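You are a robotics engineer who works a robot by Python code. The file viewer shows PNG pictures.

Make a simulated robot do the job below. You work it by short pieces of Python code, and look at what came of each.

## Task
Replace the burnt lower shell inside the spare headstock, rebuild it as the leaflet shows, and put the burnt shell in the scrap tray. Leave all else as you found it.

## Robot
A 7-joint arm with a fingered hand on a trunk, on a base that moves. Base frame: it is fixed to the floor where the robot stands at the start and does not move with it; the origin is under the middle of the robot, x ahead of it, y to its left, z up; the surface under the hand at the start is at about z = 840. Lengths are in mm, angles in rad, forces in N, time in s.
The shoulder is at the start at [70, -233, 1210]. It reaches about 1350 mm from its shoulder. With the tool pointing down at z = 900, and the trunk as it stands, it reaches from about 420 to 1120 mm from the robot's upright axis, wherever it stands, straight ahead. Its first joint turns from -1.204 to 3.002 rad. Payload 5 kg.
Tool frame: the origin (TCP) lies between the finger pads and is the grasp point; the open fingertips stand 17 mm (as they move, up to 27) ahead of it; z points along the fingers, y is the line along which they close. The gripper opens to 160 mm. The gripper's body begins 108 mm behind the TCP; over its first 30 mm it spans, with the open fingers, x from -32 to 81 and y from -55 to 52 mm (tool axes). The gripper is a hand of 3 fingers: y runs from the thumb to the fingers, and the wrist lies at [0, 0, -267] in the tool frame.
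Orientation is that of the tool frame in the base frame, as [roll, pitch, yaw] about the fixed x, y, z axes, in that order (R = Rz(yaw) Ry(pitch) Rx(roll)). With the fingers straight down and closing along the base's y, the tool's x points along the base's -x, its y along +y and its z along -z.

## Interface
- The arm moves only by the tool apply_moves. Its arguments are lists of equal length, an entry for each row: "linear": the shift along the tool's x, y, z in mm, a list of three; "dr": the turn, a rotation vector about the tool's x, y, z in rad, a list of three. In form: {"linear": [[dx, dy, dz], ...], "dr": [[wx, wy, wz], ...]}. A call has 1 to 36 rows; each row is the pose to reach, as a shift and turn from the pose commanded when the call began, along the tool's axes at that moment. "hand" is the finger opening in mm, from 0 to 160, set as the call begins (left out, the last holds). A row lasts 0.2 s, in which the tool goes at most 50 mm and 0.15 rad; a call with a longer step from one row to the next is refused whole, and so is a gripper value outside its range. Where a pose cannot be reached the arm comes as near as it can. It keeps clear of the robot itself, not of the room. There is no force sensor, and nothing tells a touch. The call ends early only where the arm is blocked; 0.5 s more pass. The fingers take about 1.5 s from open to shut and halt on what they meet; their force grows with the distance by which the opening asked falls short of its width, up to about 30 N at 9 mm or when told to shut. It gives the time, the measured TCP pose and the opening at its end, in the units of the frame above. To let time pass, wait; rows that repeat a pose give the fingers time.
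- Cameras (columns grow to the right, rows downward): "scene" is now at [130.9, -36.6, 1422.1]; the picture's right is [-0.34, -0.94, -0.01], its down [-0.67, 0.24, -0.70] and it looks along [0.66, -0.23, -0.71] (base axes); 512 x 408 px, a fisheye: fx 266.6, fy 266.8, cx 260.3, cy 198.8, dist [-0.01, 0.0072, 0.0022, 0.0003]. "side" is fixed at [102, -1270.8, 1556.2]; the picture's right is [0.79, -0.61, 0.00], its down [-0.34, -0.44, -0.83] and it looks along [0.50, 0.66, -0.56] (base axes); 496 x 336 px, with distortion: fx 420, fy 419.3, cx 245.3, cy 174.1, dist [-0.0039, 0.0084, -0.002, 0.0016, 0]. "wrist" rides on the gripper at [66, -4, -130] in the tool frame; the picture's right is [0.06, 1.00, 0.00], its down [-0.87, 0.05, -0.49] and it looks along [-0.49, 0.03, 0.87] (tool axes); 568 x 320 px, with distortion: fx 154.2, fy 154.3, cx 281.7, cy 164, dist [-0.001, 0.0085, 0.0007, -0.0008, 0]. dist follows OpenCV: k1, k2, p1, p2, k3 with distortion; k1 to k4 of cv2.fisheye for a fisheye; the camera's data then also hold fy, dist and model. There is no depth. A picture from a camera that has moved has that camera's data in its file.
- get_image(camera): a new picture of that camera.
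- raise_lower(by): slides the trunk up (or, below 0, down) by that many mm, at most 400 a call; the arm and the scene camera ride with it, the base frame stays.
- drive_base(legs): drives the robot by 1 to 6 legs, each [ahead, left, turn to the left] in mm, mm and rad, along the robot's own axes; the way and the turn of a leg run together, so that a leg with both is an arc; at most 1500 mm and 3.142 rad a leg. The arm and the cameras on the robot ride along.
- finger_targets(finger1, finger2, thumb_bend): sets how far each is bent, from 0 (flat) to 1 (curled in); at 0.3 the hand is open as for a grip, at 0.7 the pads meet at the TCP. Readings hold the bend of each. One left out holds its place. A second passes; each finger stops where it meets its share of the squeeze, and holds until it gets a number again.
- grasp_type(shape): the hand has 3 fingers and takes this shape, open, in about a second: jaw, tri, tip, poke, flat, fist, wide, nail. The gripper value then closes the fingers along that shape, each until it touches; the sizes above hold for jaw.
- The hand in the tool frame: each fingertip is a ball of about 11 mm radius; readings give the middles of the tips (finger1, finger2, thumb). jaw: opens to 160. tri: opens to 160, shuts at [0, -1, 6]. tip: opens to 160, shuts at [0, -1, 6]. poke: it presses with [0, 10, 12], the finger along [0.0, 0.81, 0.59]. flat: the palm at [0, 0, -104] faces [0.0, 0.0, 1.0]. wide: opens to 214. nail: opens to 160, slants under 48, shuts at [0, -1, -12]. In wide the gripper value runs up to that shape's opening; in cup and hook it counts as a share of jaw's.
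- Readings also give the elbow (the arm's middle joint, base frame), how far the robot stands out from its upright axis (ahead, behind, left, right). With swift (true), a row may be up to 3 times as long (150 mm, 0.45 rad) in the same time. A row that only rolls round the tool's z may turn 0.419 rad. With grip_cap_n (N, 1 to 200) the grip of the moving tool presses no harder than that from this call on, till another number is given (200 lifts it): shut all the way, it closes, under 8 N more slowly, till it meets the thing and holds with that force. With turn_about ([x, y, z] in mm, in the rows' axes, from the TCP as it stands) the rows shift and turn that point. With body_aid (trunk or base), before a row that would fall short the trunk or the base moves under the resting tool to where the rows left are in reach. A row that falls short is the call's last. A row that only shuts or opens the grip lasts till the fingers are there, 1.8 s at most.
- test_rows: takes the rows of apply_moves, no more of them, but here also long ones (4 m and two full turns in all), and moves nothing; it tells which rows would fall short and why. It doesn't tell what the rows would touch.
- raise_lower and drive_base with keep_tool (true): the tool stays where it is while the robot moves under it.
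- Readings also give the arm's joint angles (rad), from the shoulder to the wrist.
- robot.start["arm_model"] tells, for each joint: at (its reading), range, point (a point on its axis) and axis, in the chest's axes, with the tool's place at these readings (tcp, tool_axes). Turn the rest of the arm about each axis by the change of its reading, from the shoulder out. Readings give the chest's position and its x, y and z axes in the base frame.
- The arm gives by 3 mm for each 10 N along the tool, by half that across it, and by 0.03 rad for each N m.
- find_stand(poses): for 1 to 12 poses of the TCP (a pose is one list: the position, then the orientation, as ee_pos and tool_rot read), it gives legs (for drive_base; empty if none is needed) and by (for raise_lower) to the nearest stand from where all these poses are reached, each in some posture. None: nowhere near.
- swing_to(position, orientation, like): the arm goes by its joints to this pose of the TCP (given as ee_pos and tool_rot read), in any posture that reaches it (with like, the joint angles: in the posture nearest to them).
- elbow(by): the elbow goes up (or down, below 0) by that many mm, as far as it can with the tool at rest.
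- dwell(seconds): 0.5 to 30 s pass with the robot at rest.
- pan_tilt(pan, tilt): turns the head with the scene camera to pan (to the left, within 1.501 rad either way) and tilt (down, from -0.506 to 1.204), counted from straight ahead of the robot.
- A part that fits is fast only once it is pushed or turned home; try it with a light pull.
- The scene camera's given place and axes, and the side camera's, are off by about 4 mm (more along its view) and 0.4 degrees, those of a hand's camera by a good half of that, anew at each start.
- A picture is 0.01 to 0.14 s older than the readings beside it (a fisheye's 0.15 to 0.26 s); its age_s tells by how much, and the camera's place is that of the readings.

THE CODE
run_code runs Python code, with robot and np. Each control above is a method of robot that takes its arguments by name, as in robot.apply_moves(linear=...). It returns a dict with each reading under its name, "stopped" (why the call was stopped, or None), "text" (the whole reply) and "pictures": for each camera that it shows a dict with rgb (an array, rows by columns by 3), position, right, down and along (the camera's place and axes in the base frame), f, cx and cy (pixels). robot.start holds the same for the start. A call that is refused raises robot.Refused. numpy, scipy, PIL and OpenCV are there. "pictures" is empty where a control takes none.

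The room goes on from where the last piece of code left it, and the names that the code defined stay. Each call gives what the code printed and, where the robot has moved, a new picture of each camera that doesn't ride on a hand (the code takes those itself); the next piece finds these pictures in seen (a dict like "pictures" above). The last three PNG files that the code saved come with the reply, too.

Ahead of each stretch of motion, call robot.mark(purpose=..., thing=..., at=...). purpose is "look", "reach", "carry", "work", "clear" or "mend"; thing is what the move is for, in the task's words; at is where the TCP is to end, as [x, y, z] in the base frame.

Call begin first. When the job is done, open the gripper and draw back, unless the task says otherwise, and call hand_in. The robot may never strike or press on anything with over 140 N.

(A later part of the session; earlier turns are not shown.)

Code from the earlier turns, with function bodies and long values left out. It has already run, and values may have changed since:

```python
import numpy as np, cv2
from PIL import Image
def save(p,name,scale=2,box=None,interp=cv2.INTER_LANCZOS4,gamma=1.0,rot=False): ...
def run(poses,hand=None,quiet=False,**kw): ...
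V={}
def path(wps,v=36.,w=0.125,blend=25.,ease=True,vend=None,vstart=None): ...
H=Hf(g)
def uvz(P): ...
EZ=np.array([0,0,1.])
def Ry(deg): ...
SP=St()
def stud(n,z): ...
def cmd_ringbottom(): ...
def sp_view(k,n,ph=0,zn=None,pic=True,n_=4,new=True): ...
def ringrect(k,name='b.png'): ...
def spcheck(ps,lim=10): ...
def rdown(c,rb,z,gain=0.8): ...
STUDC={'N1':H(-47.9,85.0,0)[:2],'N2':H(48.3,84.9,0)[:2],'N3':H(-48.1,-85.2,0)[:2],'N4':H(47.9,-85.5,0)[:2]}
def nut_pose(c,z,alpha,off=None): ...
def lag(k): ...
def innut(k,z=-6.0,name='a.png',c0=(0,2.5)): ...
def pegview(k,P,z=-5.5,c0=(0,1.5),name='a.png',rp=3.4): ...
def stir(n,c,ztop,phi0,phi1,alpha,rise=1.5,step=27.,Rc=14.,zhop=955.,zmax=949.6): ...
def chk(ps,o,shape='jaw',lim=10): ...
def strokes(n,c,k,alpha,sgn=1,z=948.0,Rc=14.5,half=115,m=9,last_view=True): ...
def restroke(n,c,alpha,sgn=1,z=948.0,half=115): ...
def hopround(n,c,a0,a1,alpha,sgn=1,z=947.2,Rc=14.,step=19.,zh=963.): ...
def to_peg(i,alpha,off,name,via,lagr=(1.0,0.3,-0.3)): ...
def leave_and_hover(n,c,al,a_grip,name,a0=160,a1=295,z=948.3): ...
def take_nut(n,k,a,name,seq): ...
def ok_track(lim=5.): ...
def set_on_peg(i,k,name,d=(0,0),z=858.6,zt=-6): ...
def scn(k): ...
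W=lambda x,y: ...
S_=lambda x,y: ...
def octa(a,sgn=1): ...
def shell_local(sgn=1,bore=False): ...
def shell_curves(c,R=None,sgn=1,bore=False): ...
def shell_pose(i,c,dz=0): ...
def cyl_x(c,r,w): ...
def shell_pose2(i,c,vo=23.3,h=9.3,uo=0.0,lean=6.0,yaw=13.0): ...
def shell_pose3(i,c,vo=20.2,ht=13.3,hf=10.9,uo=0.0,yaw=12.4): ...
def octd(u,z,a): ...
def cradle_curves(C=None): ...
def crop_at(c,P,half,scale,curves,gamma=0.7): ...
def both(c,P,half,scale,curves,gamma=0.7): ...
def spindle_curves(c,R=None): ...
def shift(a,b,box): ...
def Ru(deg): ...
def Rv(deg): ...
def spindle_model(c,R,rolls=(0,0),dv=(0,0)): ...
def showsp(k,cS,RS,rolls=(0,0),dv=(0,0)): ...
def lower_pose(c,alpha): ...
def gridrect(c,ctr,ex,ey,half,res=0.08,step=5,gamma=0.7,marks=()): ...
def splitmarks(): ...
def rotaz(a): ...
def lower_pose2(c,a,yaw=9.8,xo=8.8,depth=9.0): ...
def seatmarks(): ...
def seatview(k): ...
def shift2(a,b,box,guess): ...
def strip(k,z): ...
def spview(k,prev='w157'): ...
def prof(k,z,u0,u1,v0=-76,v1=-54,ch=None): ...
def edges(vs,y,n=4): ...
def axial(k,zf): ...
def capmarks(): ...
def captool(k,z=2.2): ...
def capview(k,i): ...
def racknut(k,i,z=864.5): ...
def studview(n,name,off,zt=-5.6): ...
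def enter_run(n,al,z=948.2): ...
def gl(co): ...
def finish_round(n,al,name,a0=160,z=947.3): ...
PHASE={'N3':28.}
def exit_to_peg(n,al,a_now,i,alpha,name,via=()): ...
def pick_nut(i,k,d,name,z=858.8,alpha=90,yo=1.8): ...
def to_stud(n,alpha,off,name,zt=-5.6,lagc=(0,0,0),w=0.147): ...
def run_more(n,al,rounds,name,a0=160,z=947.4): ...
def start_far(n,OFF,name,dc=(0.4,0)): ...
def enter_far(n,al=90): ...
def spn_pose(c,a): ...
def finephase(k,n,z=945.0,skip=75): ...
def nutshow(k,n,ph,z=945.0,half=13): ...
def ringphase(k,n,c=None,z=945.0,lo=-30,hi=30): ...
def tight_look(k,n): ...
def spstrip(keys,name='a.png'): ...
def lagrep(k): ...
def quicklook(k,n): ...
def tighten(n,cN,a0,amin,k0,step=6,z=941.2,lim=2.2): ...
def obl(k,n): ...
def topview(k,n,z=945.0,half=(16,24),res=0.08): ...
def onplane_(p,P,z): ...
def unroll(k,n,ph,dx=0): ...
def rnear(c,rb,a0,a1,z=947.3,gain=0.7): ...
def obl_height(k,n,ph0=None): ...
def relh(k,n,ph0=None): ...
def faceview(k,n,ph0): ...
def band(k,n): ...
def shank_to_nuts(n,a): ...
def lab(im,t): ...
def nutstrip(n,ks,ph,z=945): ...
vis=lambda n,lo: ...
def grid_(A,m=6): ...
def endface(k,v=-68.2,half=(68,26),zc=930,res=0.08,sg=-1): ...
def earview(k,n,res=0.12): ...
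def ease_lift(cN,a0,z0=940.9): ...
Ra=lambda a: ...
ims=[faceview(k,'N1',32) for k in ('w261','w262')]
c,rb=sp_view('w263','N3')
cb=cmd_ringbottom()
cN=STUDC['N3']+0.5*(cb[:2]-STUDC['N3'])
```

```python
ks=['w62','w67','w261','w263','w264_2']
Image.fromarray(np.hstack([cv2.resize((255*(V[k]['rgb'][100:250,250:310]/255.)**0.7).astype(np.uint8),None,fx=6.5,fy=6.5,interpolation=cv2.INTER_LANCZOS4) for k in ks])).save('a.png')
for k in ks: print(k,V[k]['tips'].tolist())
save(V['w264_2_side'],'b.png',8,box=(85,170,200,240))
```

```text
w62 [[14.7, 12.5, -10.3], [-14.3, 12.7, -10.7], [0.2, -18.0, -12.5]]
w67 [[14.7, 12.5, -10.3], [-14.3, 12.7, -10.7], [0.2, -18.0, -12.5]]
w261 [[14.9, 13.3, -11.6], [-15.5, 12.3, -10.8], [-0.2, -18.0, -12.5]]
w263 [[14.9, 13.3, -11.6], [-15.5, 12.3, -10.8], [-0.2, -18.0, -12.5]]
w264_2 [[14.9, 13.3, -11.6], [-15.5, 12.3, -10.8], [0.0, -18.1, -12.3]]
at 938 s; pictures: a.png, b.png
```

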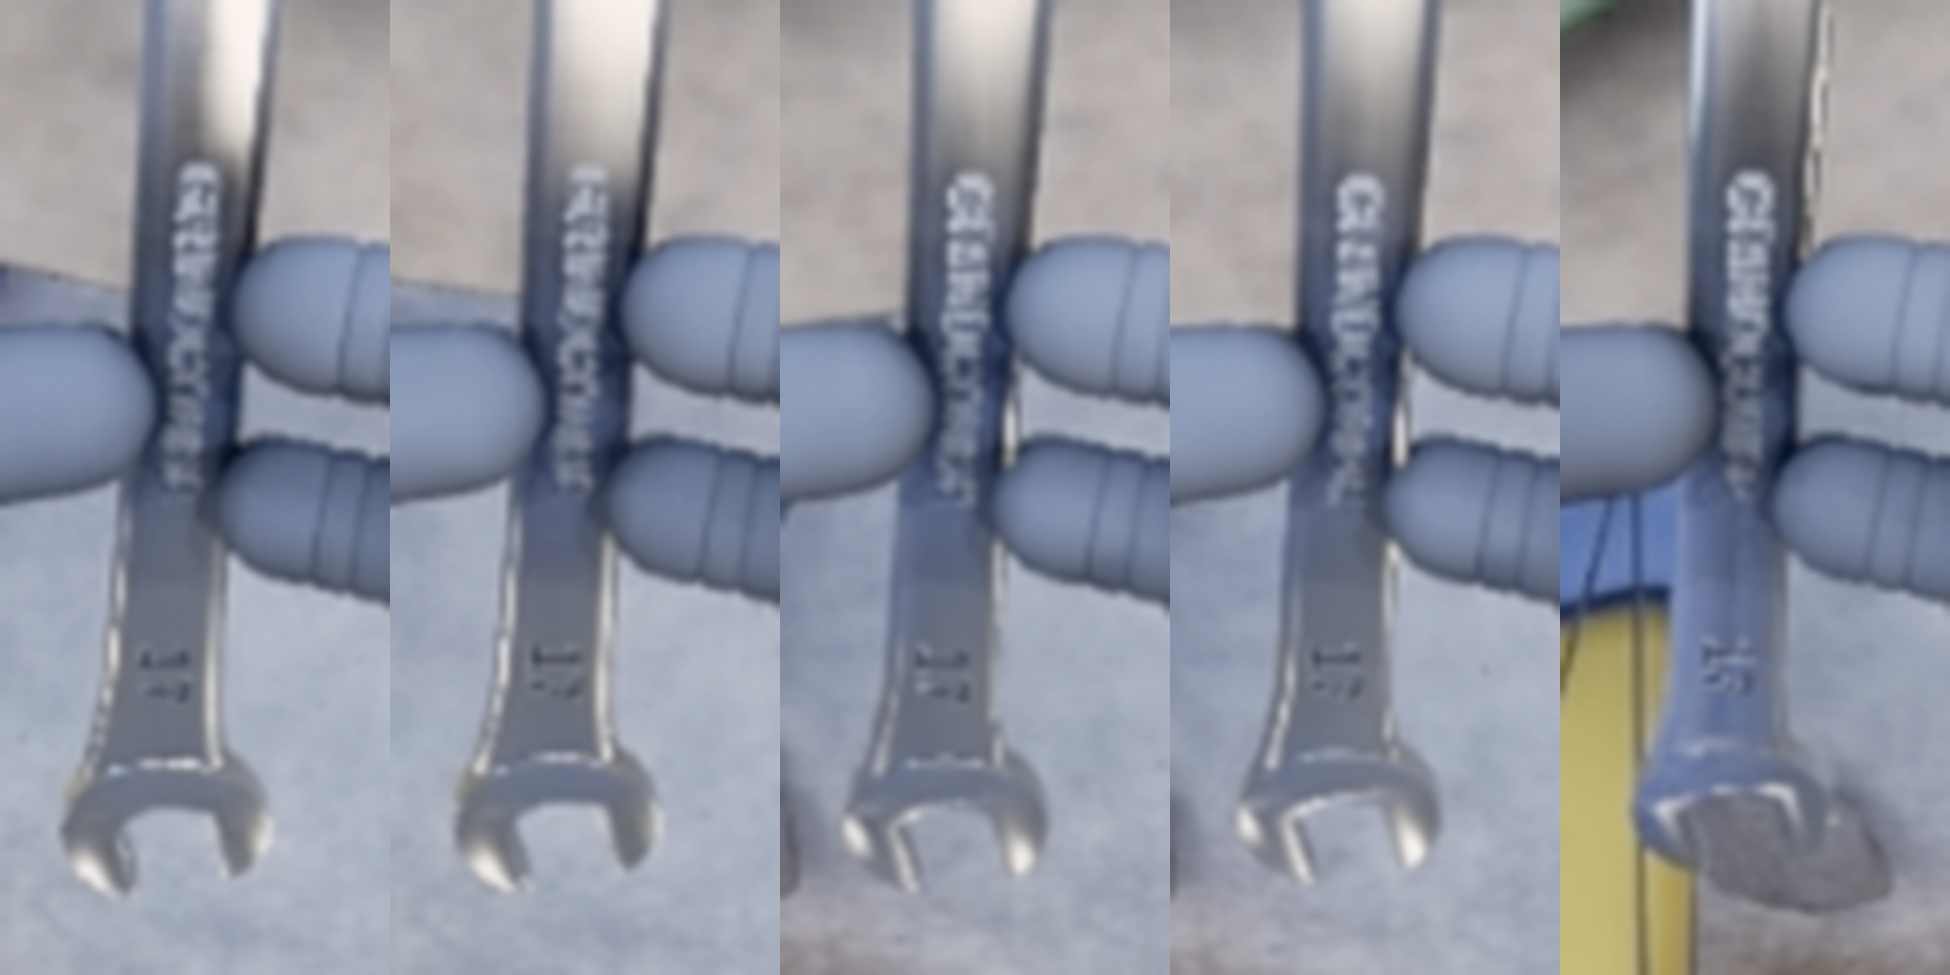

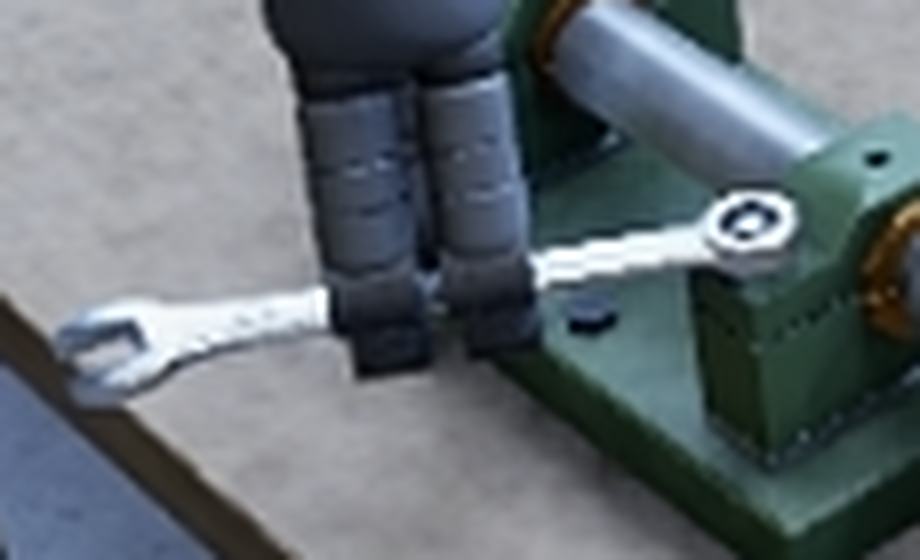

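```python
SP.top=np.array([88.5,-2.4,-9.2]); SP.R=Ry(-0.3)
a=tighten('N3',cN,147.6,104,'w265',step=8.5,z=940.5)
for k in [k for k in V if k.startswith('w265') and 'side' not in k][-2:]:
    print(k,obl(k,'N2'))
```

```text
w265_0 cmd 139.1 nut 140.6 d 1.5 lag [-0.5  0.4 -1. ] meas [-0.7  0.2 -0.5] [ 2. -1.  0.] ring [ 88.5  -3.2 -10.9] rbz 943.2 open 4.5
w265_1 cmd 130.6 nut 135.0 d 4.4 lag [-0.3  0.7  0.6] meas [ 0.3 -1.3 -0.3] [ 1. -1.  1.] ring [ 88.5  -3.1 -11.2] rbz 941.9 open 4.4
w265_2 cmd 122.1 nut 126.5 d 4.4 lag [-0.4  1.7  0.2] meas [-1.1  1.  -1.4] [ 5. -2. -3.] ring [ 88.5  -3.6 -10.7] rbz 941.7 open 4.1
w265_3 cmd 113.6 nut 117.1 d 3.5 lag [-0.2  1.4  0.5] meas [ 0.1 -0.   0.4] [-3.  1. -1.] ring [ 88.5  -3.4 -10.7] rbz 941.5 open 4.2
w265_4 cmd 105.1 nut 109.1 d 4.0 lag [-0.4  0.8  0.9] meas [ 0.2 -0.7  0.1] [-4.  4. -0.] ring [ 88.4  -3.3 -11.1] rbz 941.8 open 3.8
w265_3 (np.float64(54.7141206100056), np.float64(225.05648039088746), array([118.01, 173.88]))
w265_4 (np.float64(54.12942464345925), np.float64(221.5147737393928), array([145.88, 192.46]))
at 969 s; pictures: scene, side, a.png, b.png
```

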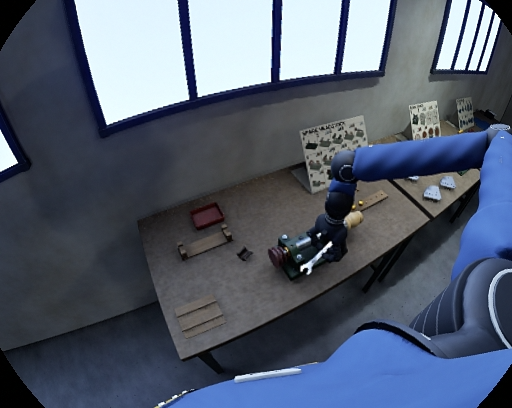

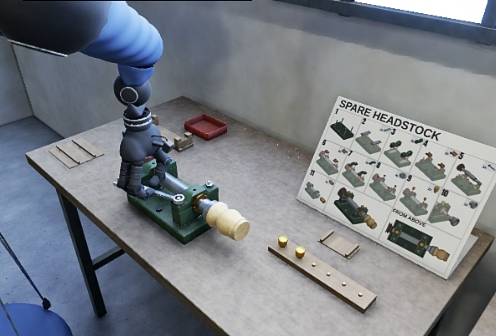

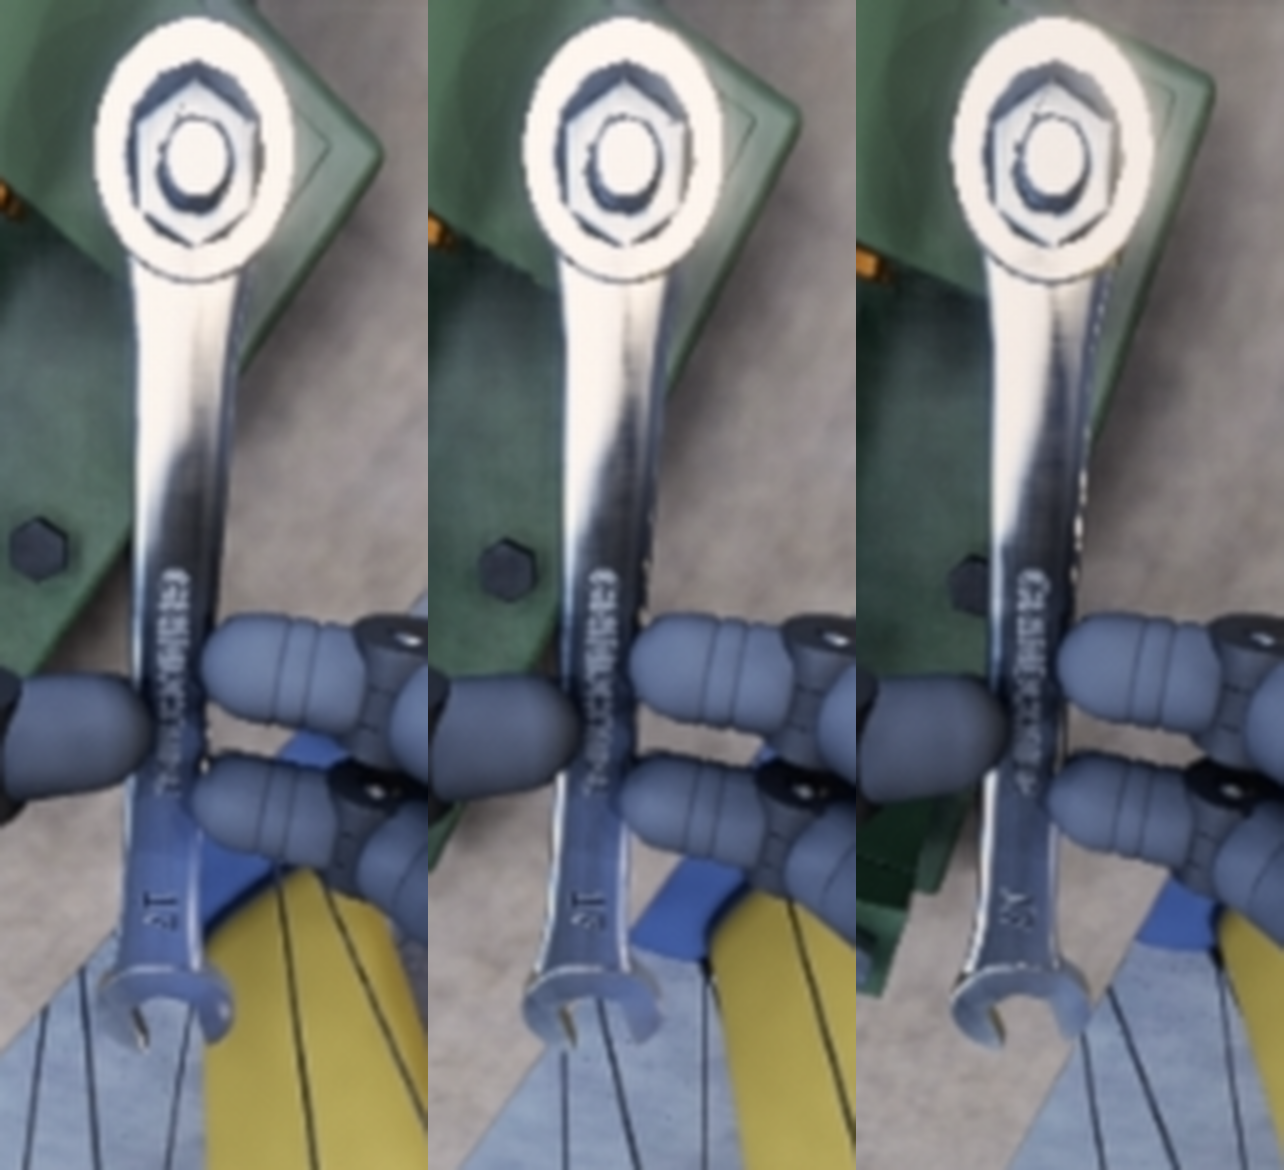

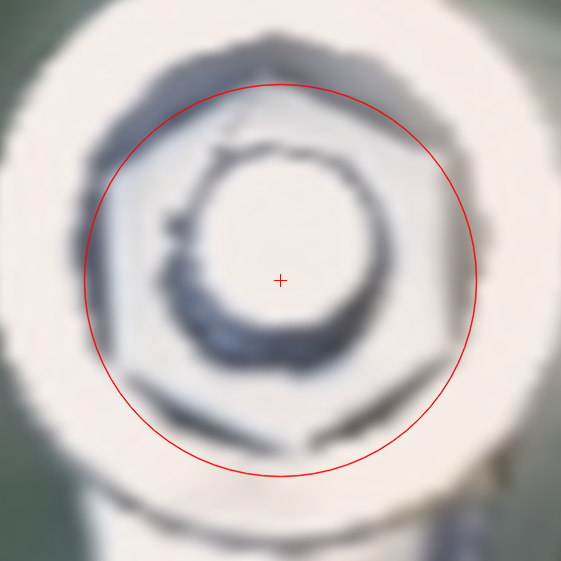

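```python
for k in ('w265_0','w265_1','w265_2','w265_3'):
    uv=obl(k,'N2')[2]
    if uv[0]>8: faceview(k,'N2',4); band(k,'N2')
for k in ('w64','w65','w66'): faceview(k,'N2',57); band(k,'N2')
r=ease_lift(cN,105.1,z0=940.3)
c,rb=sp_view('w266','N3'); ph=ringphase('w266','N3',c,lo=-8,hi=10); spstrip(['w261','w265_4','w266'])
```

```text
w265_0 N2 top 946.20 bottom 938.48 face 7.72 | shoulder-top 2.72 shoulder-bottom 10.44
w265_0 N2 band 5.28
w265_1 N2 top 944.44 bottom 936.84 face 7.60 | shoulder-top 4.68 shoulder-bottom 12.28
w265_1 N2 band 4.52
w265_2 N2 top 944.36 bottom 936.92 face 7.44 | shoulder-top 4.96 shoulder-bottom 12.40
w265_2 N2 band 4.48
w265_3 N2 top 944.28 bottom 936.96 face 7.32 | shoulder-top 5.08 shoulder-bottom 12.40
w265_3 N2 band 4.16
w64 N2 top 945.12 bottom 937.60 face 7.52 | shoulder-top 4.32 shoulder-bottom 11.84
w64 N2 band 4.20
w65 N2 top 945.08 bottom 937.52 face 7.56 | shoulder-top 4.32 shoulder-bottom 11.88
w65 N2 band 4.12
w66 N2 top 945.00 bottom 937.52 face 7.48 | shoulder-top 4.40 shoulder-bottom 11.88
w66 N2 band 3.84
t 974.6 stop None pos [ 413.7 -470.   950.1] psi 116.92 err [-1.17 -1.36  0.46] rot mrad [-3.2  0.2 -1.1] open 3.4 tips [[14.5, 13.1, -10.0], [-15.5, 12.3, -10.8], [0.0, -18.1, -12.3]] q [ 1.54  1.2  -2.02  2.18 -1.19 -0.29 -1.11]
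w266 ring in tool [88.58 -2.54 -9.02] ring bottom [-49.63 -86.01 947.75] stud [-48.28 -85.05 951.3 ] r 4.00 d [1.36 0.96] alpha 108.4 cmd 108.5 lag [-1.44 -1.16 -0.57]
nut phase 110.4 (ring 108.4) offset 0.0 0.4 score 81
at 975 s; pictures: scene, side, a.png
```

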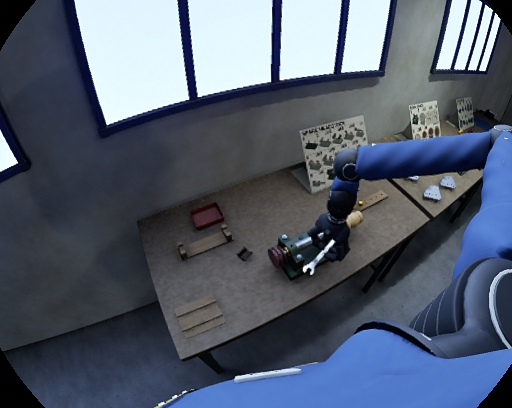

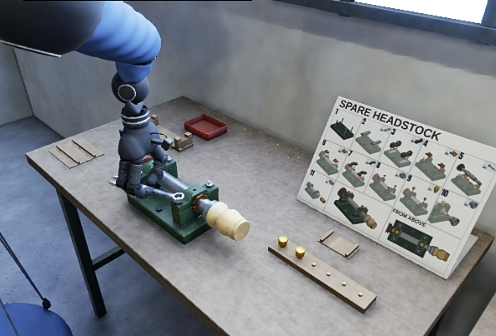

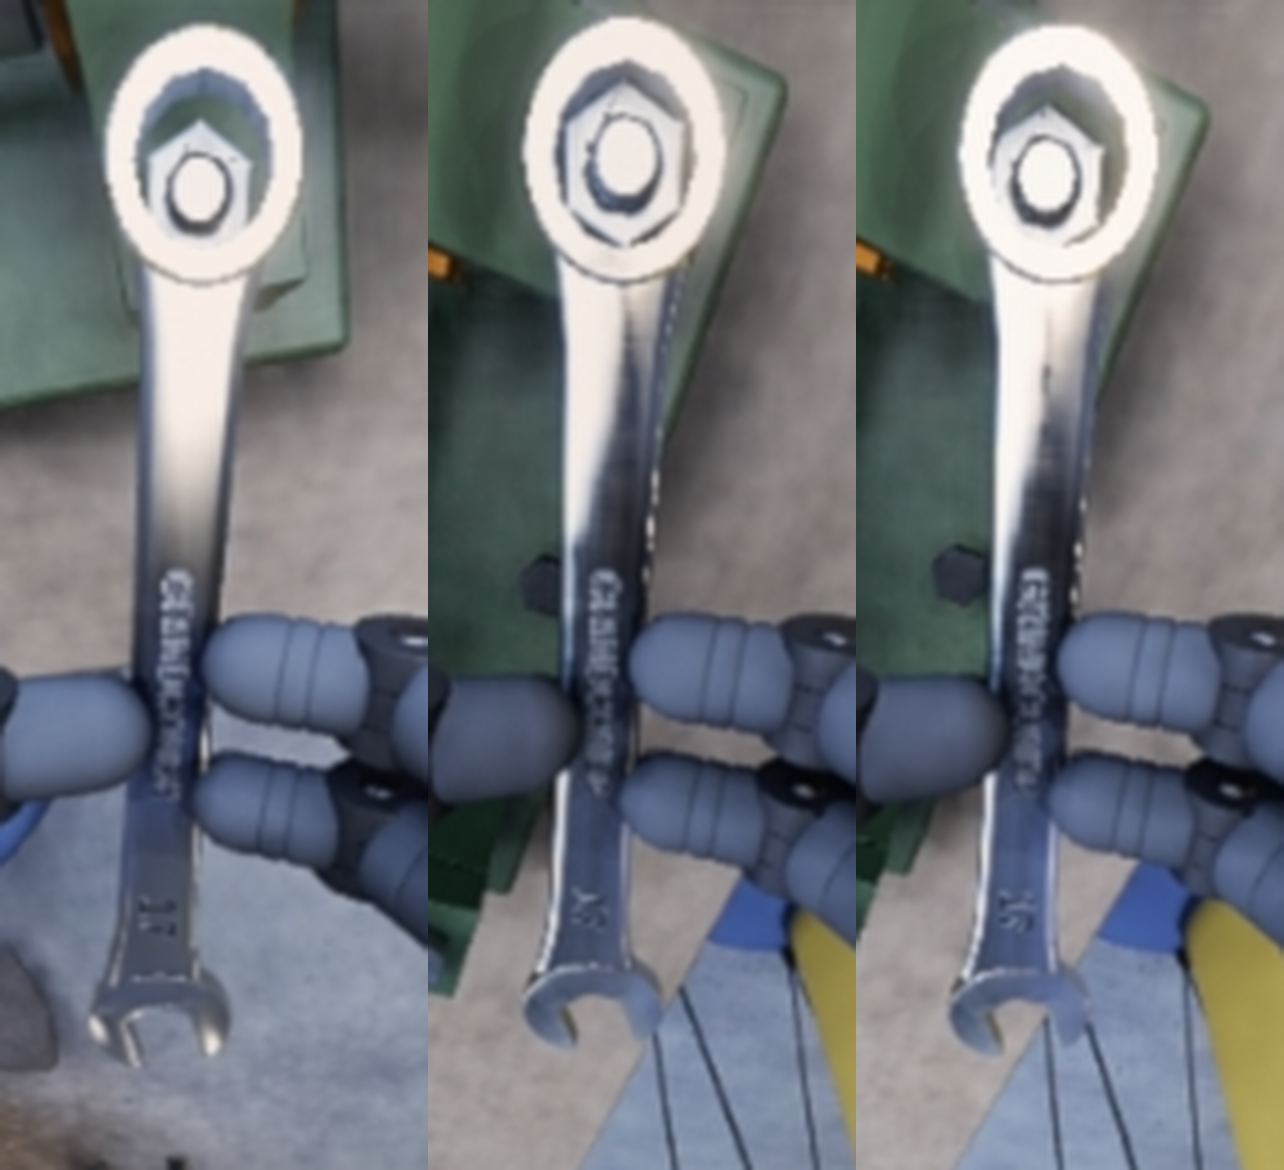

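```python
SP.top=np.array([88.55,-2.45,-8.8]); SP.R=Ry(-0.5)
def swingback(n,a0,a1,z=947.6,dc=(0,0)):
    cb=cmd_ringbottom(); m=int(np.ceil(abs(a1-a0)/8.)); s=np.cumsum([0.4,0.8]+[1.]*(m-1)+[0.6,0.25]); s/=s[-1]
    tg=STUDC[n]+np.asarray(dc)
    return run([spn_pose(np.r_[cb[:2]+(tg-cb[:2])*min(1,2*t),cb[2]+(z-cb[2])*t+1.5*np.sin(np.pi*t)],a0+(a1-a0)*t) for t in s])
r=swingback('N3',108.5,169.5)
c,rb=sp_view('w267','N3'); ringrect('w267'); ph=ringphase('w267','N3',c,lo=-10,hi=10)
```

```text
t 977.4 stop None pos [ 368.  -548.   949.2] psi 177.77 err [-0.64 -2.11  0.17] rot mrad [ 2.7  2.6 -3.7] open 3.5 tips [[14.5, 13.1, -10.0], [-15.5, 12.3, -10.8], [0.0, -18.1, -12.3]] q [ 1.54  1.4  -2.03  2.19 -1.17 -0.29 -2.37]
w267 ring in tool [88.61 -2.53 -8.84] ring bottom [-49.74 -86.45 947.71] stud [-48.41 -85.34 951.3 ] r 4.03 d [1.33 1.11] alpha 169.5 cmd 169.5 lag [-1.5  -1.57  0.28]
nut phase 170.0 (ring 169.5) offset 0.0 0.2 score 75
at 977 s; pictures: scene, side, a.png, b.png
```

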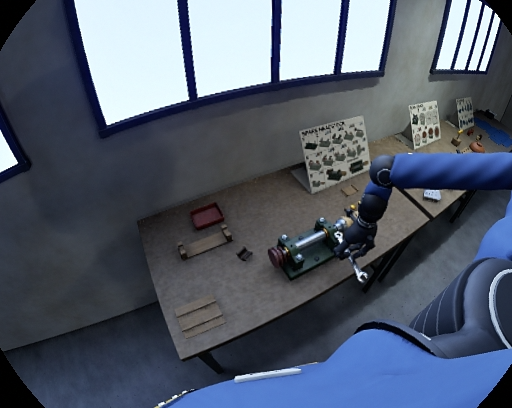

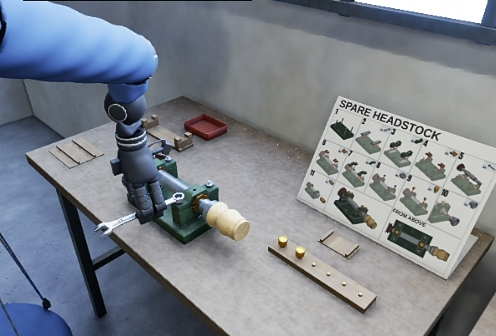

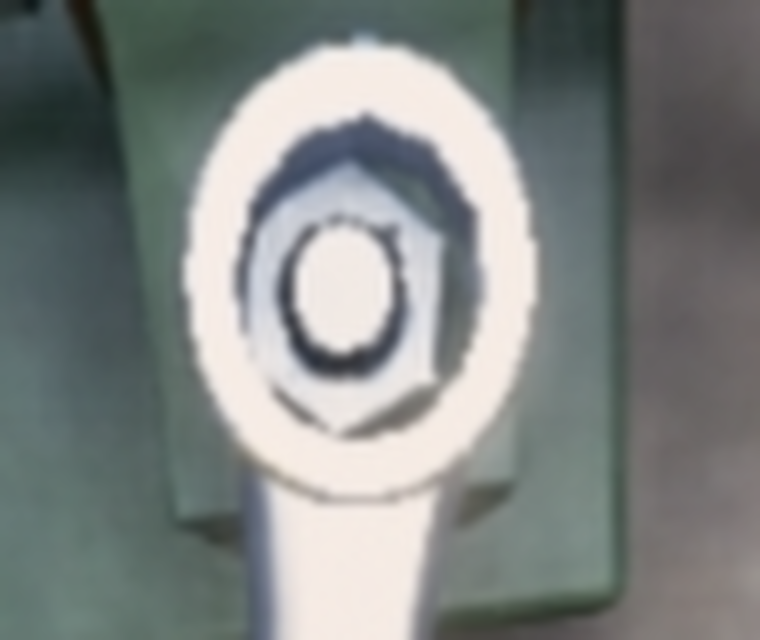

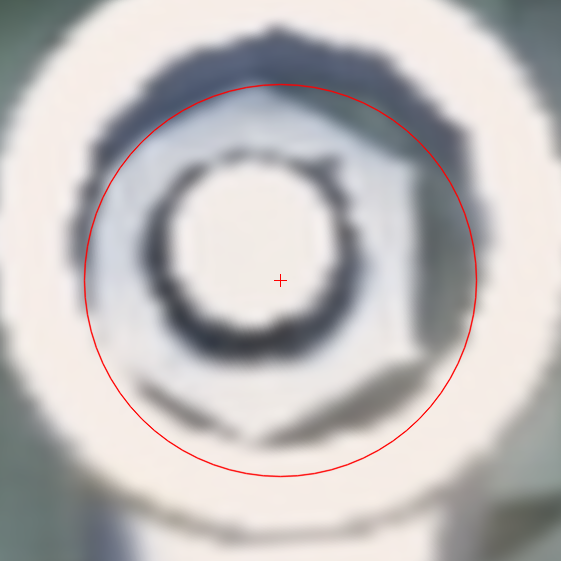

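```python
r=rnear(c,rb,169.5,169.8,z=946.2,gain=0.75)
c,rb=sp_view('w268','N3'); ringrect('w268')
```

```text
t 978.4 stop None pos [ 369.1 -545.5  948.1] psi 178.40 err [-0.4  -0.12  0.58] rot mrad [2.7 3.6 2. ] open 3.5 tips [[14.5, 13.1, -10.0], [-15.5, 12.3, -10.8], [0.0, -18.1, -12.3]] q [ 1.54  1.39 -2.03  2.19 -1.16 -0.29 -2.37]
w268 ring in tool [88.57 -2.59 -9.1 ] ring bottom [-47.95 -85.08 945.91] stud [-48.31 -85.25 951.3 ] r 4.06 d [-0.37 -0.17] alpha 169.9 cmd 169.8 lag [-0.78 -1.08 -0.1 ]
at 980 s; pictures: scene, side, a.png, b.png
```

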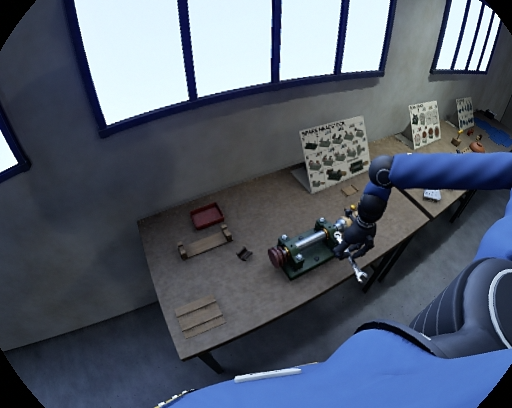

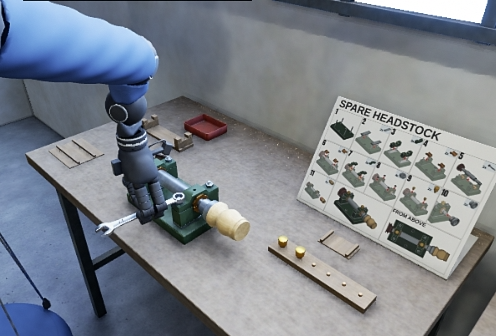

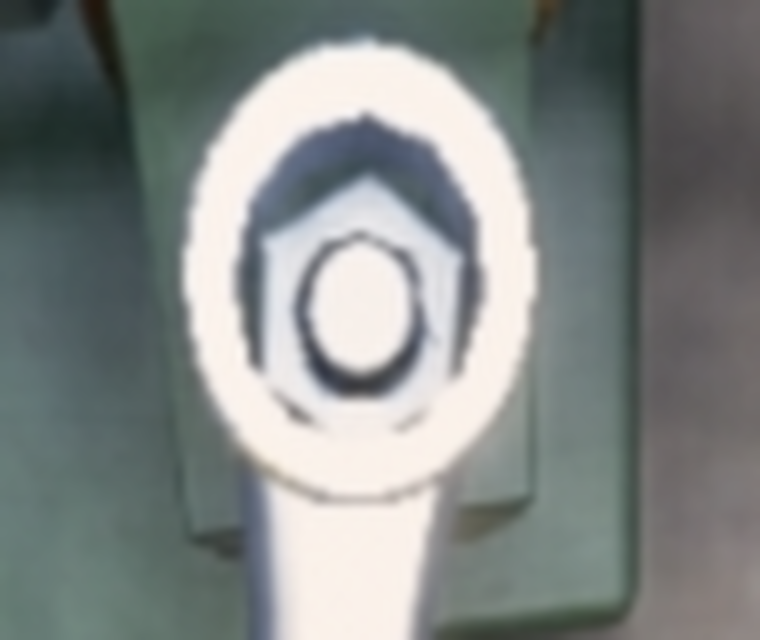

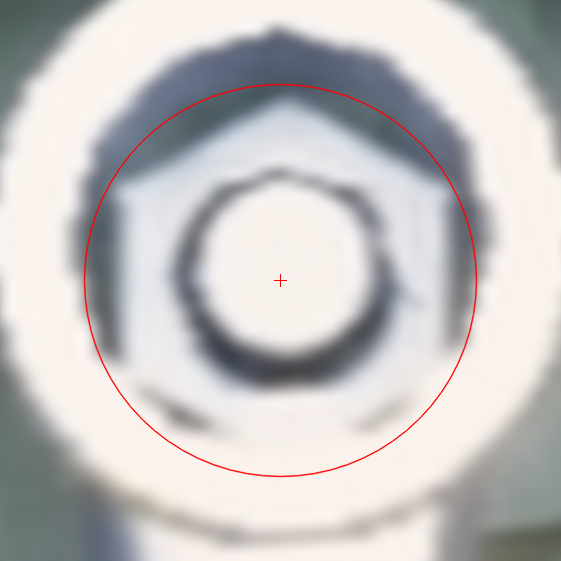

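```python
robot.mark(purpose="work",thing="tighten the nut with the spanner",at=list(map(float,spn_pose(np.r_[STUDC['N3'],941],106)[0])))
r=rdown(c,rb,941.0,gain=0.8)
c,rb=sp_view('w269','N3'); ringrect('w269'); print(uvz(cmd_ringbottom()))
```

```text
t 981.0 stop None pos [ 369.7 -546.4  942.1] psi 178.22 err [ 0.47 -0.84 -0.51] rot mrad [ 4.7  4.6 -1. ] open 3.5 tips [[14.5, 13.1, -10.0], [-15.5, 12.3, -10.8], [0.0, -18.1, -12.3]] q [ 1.53  1.39 -2.03  2.19 -1.15 -0.29 -2.38]
w269 ring in tool [88.6  -2.73 -9.51] ring bottom [-48.21 -85.06 941.93] stud [-48.25 -85.17 951.3 ] r 4.02 d [-0.04 -0.11] alpha 169.8 cmd 169.8 lag [-0.86 -0.97  0.35]
[-47.4  -84.5  941.18]
at 982 s; pictures: scene, side, a.png, b.png
```

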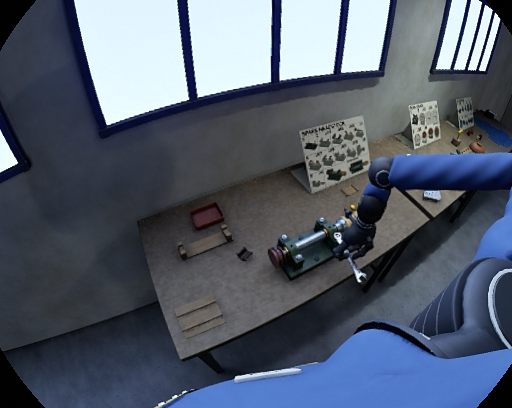

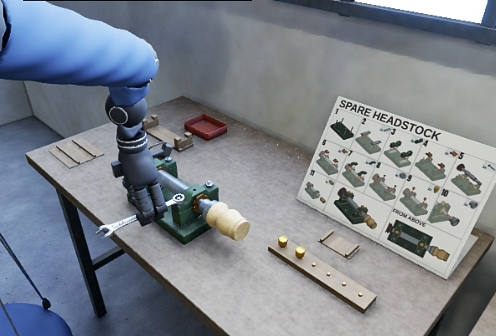

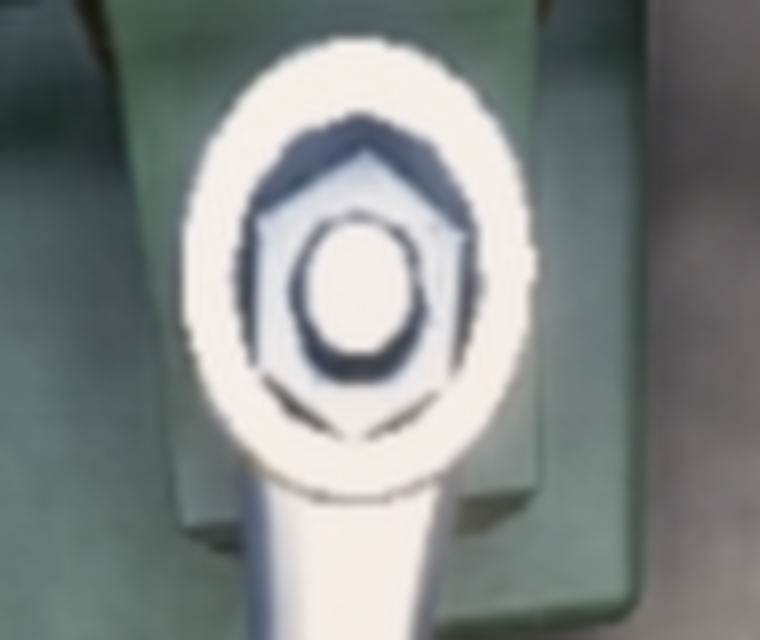

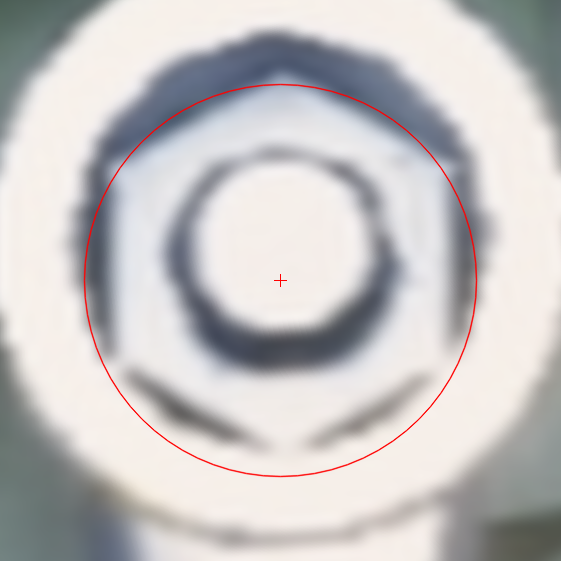

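```python
cN=STUDC['N3']+np.array([0.25,0.35])
SP.top=np.array([88.55,-2.6,-9.4]); SP.R=Ry(-0.2)
def tighten(n,cN,a0,amin,k0,step=6,z=941.2,lim=2.2):
    a=a0; keys=[]; m=int(np.ceil(step/4.))
    s=np.cumsum([0.4]+[1.]*m+[0.5]); s/=s[-1]
    for i in range(20):
        if a-step<amin: break
        r=run([spn_pose(np.r_[cN,z],a-step*t) for t in s],quiet=True); a-=step
        k='%s_%d'%(k0,i); keys.append(k); d,lg,t=quicklook(k,n)
        if lg[1]>lim or d>7.5 or abs(t[1]-SP.top[1])>1.9 or abs(t[2]-SP.top[2])>3.2 or r['stopped']: break
    spstrip(keys[-3:]); ringrect(keys[-1]); return a
a=tighten('N3',cN,169.8,104,'w270',step=12.8,z=940.8,lim=2.6)
```

```text
w270_0 cmd 157.0 nut 159.7 d 2.7 lag [-0.5  1.1 -0.5] meas [-0.6  1.7 -1.3] [ 2. -2. -1.] ring [88.6 -3.  -9.2] rbz 940.9 open 3.3
w270_1 cmd 144.2 nut 147.6 d 3.4 lag [-0.5  0.5 -0.4] meas [ 0.1  0.8 -0.5] [-4. -0.  2.] ring [ 88.5  -3.1 -10.3] rbz 941.9 open 3.5
w270_2 cmd 131.4 nut 134.5 d 3.1 lag [-0.1  1.1  0.4] meas [ 0.6  0.7 -0.5] [ 3. -0. -5.] ring [ 88.5  -3.3 -10.1] rbz 941.1 open 3.5
w270_3 cmd 118.6 nut 123.3 d 4.7 lag [-0.1  1.6  0.3] meas [ 1.   0.6 -0.7] [ 4.  1. -3.] ring [ 88.5  -3.6 -10.2] rbz 941.2 open 3.4
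w270_4 cmd 105.8 nut 108.7 d 2.9 lag [-0.3  0.6  0.3] meas [ 0.8 -0.  -0.9] [ 2. -5.  2.] ring [ 88.5  -3.5 -10.3] rbz 941.1 open 3.4
at 1014 s; pictures: scene, side, a.png, b.png
```

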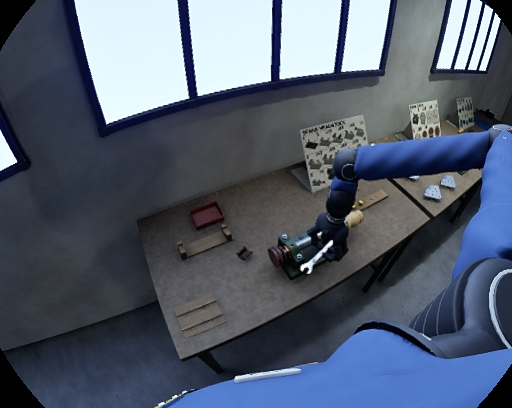

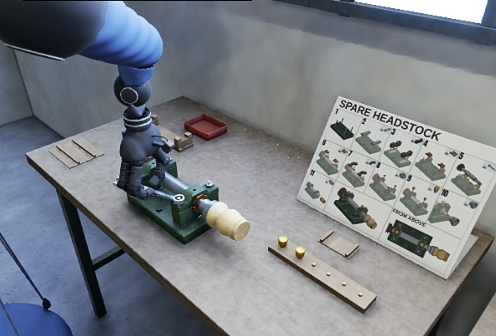

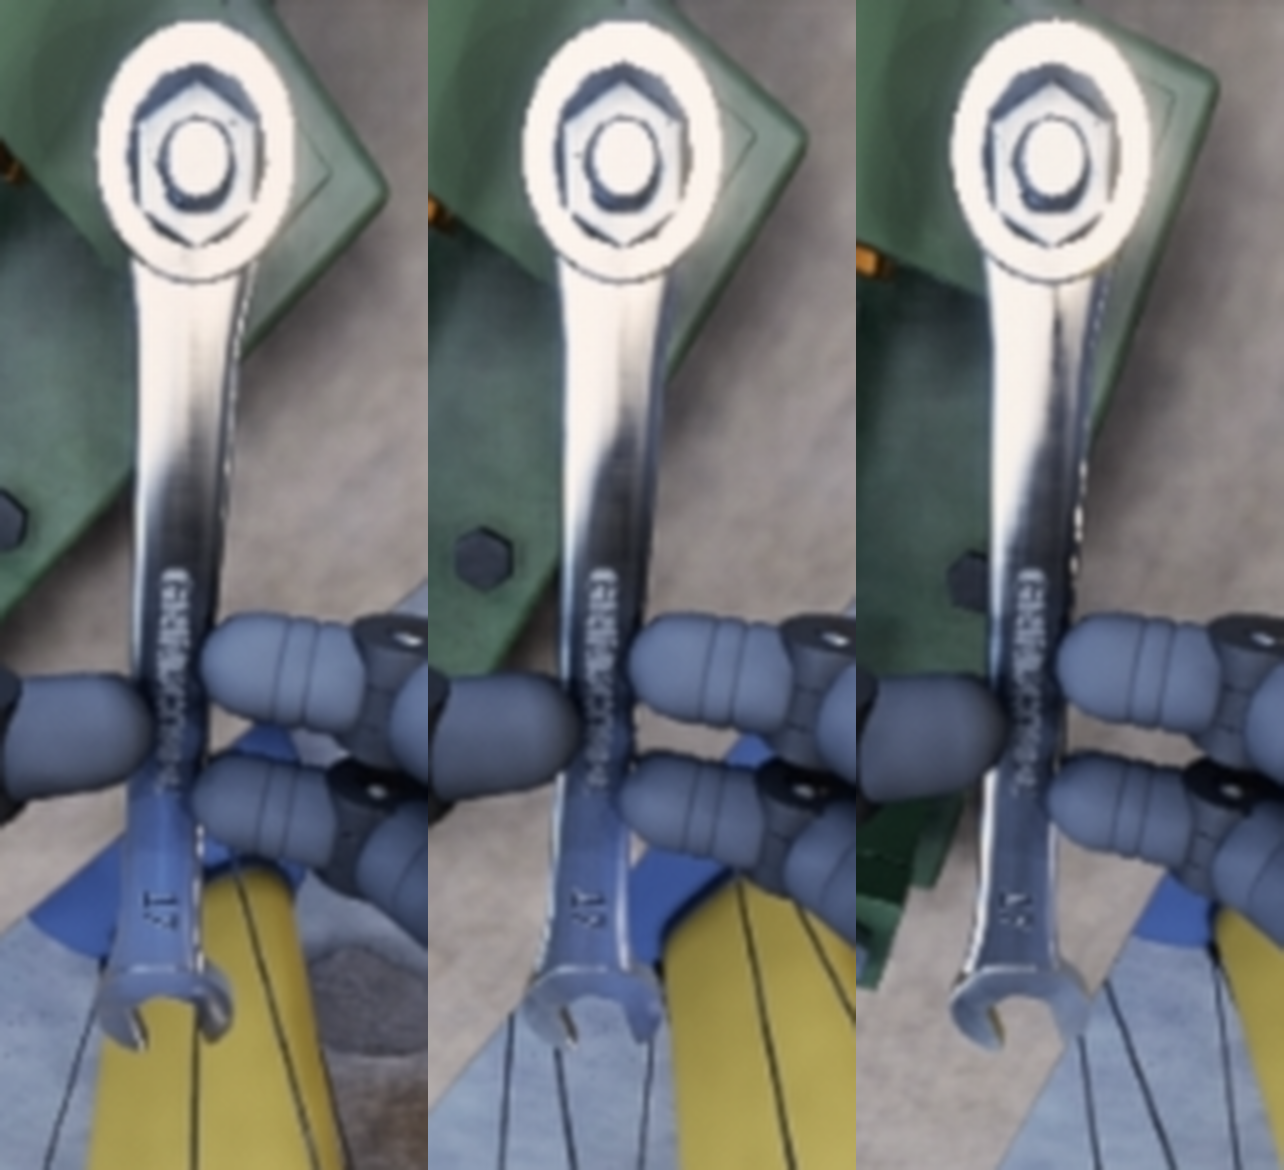

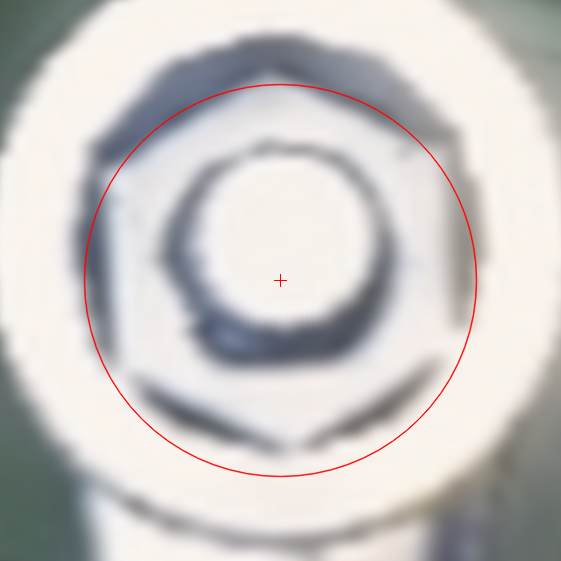

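```python
robot.mark(purpose="carry",thing="spanner",at=list(map(float,spn_pose(stud('N1',953),152)[0])))
r=ease_lift(cN,105.8,z0=940.8)
c,rb=sp_view('w271','N3'); ph=ringphase('w271','N3',c,lo=-8,hi=10); spstrip(['w266','w270_4','w271'])
```

```text
t 1016.4 stop None pos [ 414.5 -468.3  950.4] psi 117.49 err [0.53 0.73 0.31] rot mrad [ 1.5  2.6 -3.3] open 3.4 tips [[14.9, 13.4, -10.6], [-15.5, 12.3, -10.8], [0.0, -18.1, -12.3]] q [ 1.55  1.21 -2.02  2.19 -1.19 -0.28 -1.12]
w271 ring in tool [ 88.45  -3.4  -10.79] ring bottom [-48.72 -84.78 948.99] stud [-48.12 -85.02 951.3 ] r 4.08 d [ 0.59 -0.24] alpha 109.0 cmd 109.2 lag [-1.36 -0.15 -1.05]
nut phase 111.0 (ring 109.0) offset 0.2 0.4 score 79
at 1016 s; pictures: scene, side, a.png
```

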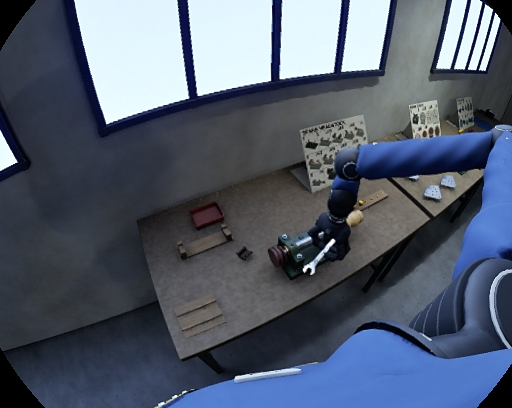

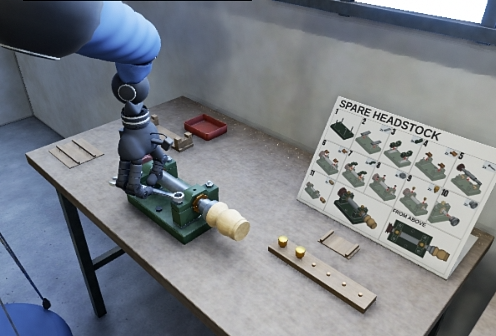

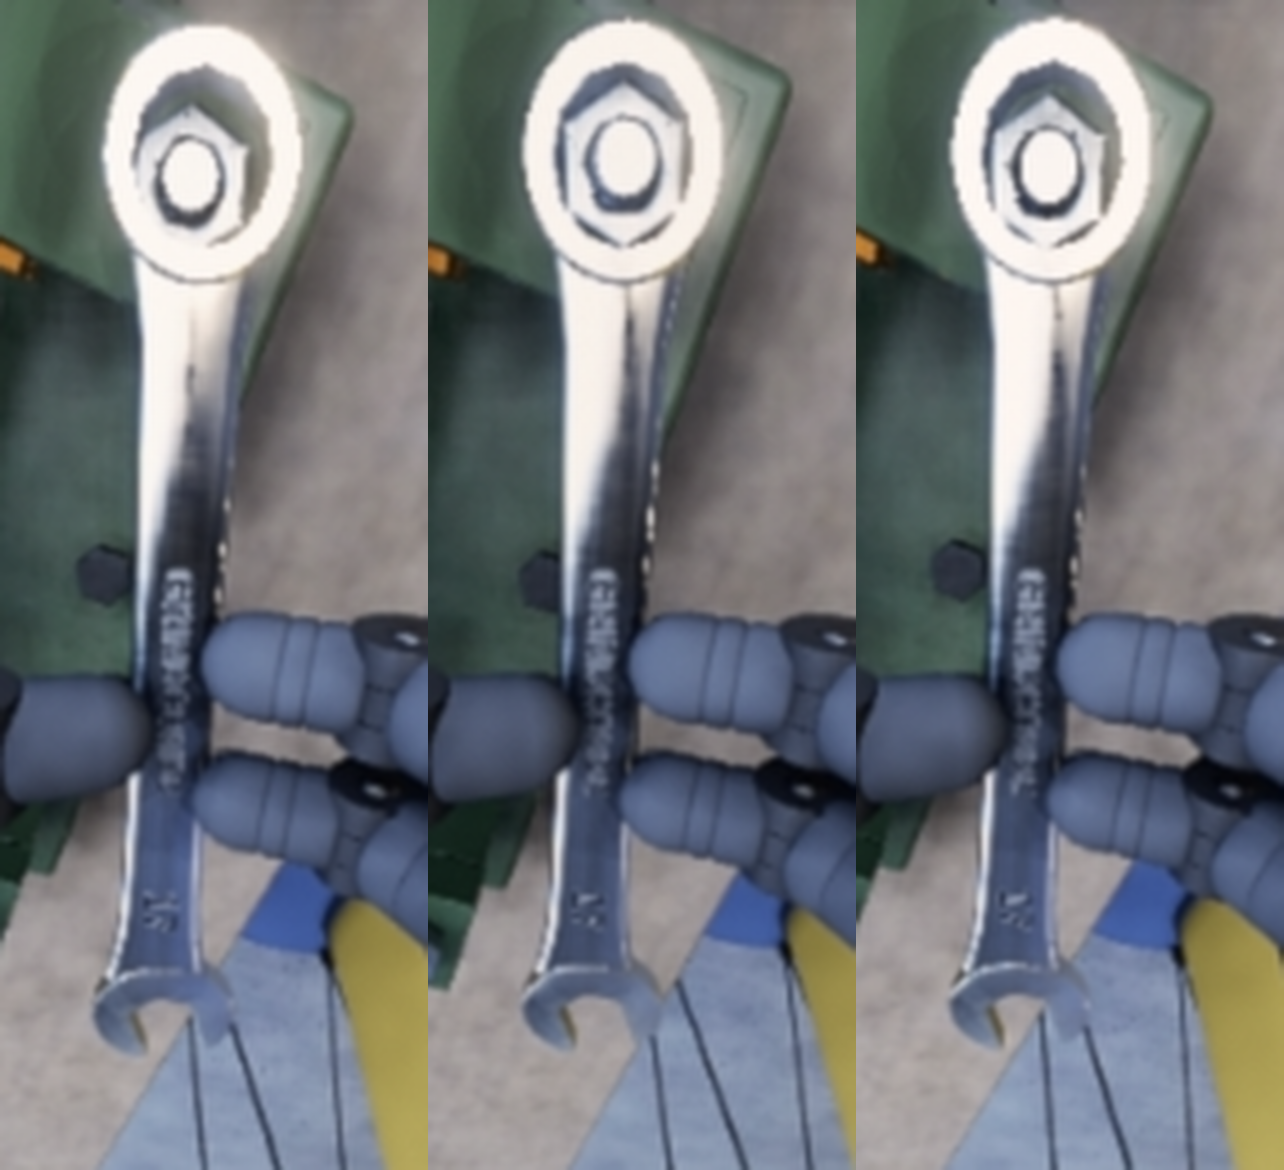

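```python
PHASE['N3']=110
SP.top=np.array([88.5,-3.2,-10.0]); SP.R=Ry(0.2)
cb=cmd_ringbottom()
wp=[spn_pose(cb+EZ*17,112),spn_pose(H(-54,0,970),150),spn_pose(np.r_[STUDC['N1'],966],180),spn_pose(np.r_[STUDC['N1'],960],182)]
ps=path(wp,v=34,w=0.14,blend=14,vstart=[0.2,0.5],vend=[0.6,0.3,0.12]); spcheck(ps,7); print(len(ps))
r=run(ps)
c,rb=sp_view('w272','N1',n_=6); ringphase('w272','N1',c,lo=-44,hi=-14)
print(obl('w272','N3'))
ims=[faceview('w272','N3',50),faceview('w63','N3',4)]; band('w272','N3')
Image.fromarray(np.hstack(ims+[cv2.resize(nutshow('w272','N3',50,944.7),(601,601))])).save('b.png')
Image.fromarray(np.vstack([endface('w63'),endface('w272')])).save('c.png')
```

```text
13
t 1019.5 stop None pos [ 345.6 -398.1  963. ] psi -169.34 err [-0.17 -0.66  1.69] rot mrad [2.9 4.1 3.1] open 3.0 tips [[14.9, 13.4, -10.6], [-15.5, 12.3, -10.8], [0.0, -18.1, -12.3]] q [ 1.55  1.13 -2.06  2.37 -1.21 -0.36 -2.15]
w272 ring in tool [ 88.5   -3.29 -10.54] ring bottom [-48.99  84.2  960.66] stud [-48.06  84.97 951.3 ] r 4.00 d [0.93 0.76] alpha -177.9 cmd -178.0 lag [-0.97 -1.28  0.38]
nut phase -209.9 (ring -177.9) offset 0.2 0.0 score 85
(np.float64(48.50547184446576), np.float64(225.7367371310189), array([496.41,  64.43]))
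w272 N3 top 944.72 bottom 937.56 face 7.16 | shoulder-top 4.96 shoulder-bottom 12.12
w63 N3 top 944.80 bottom 937.44 face 7.36 | shoulder-top 4.96 shoulder-bottom 12.32
w272 N3 band 4.64
at 1019 s; pictures: scene, side, a.png, b.png, c.png
```

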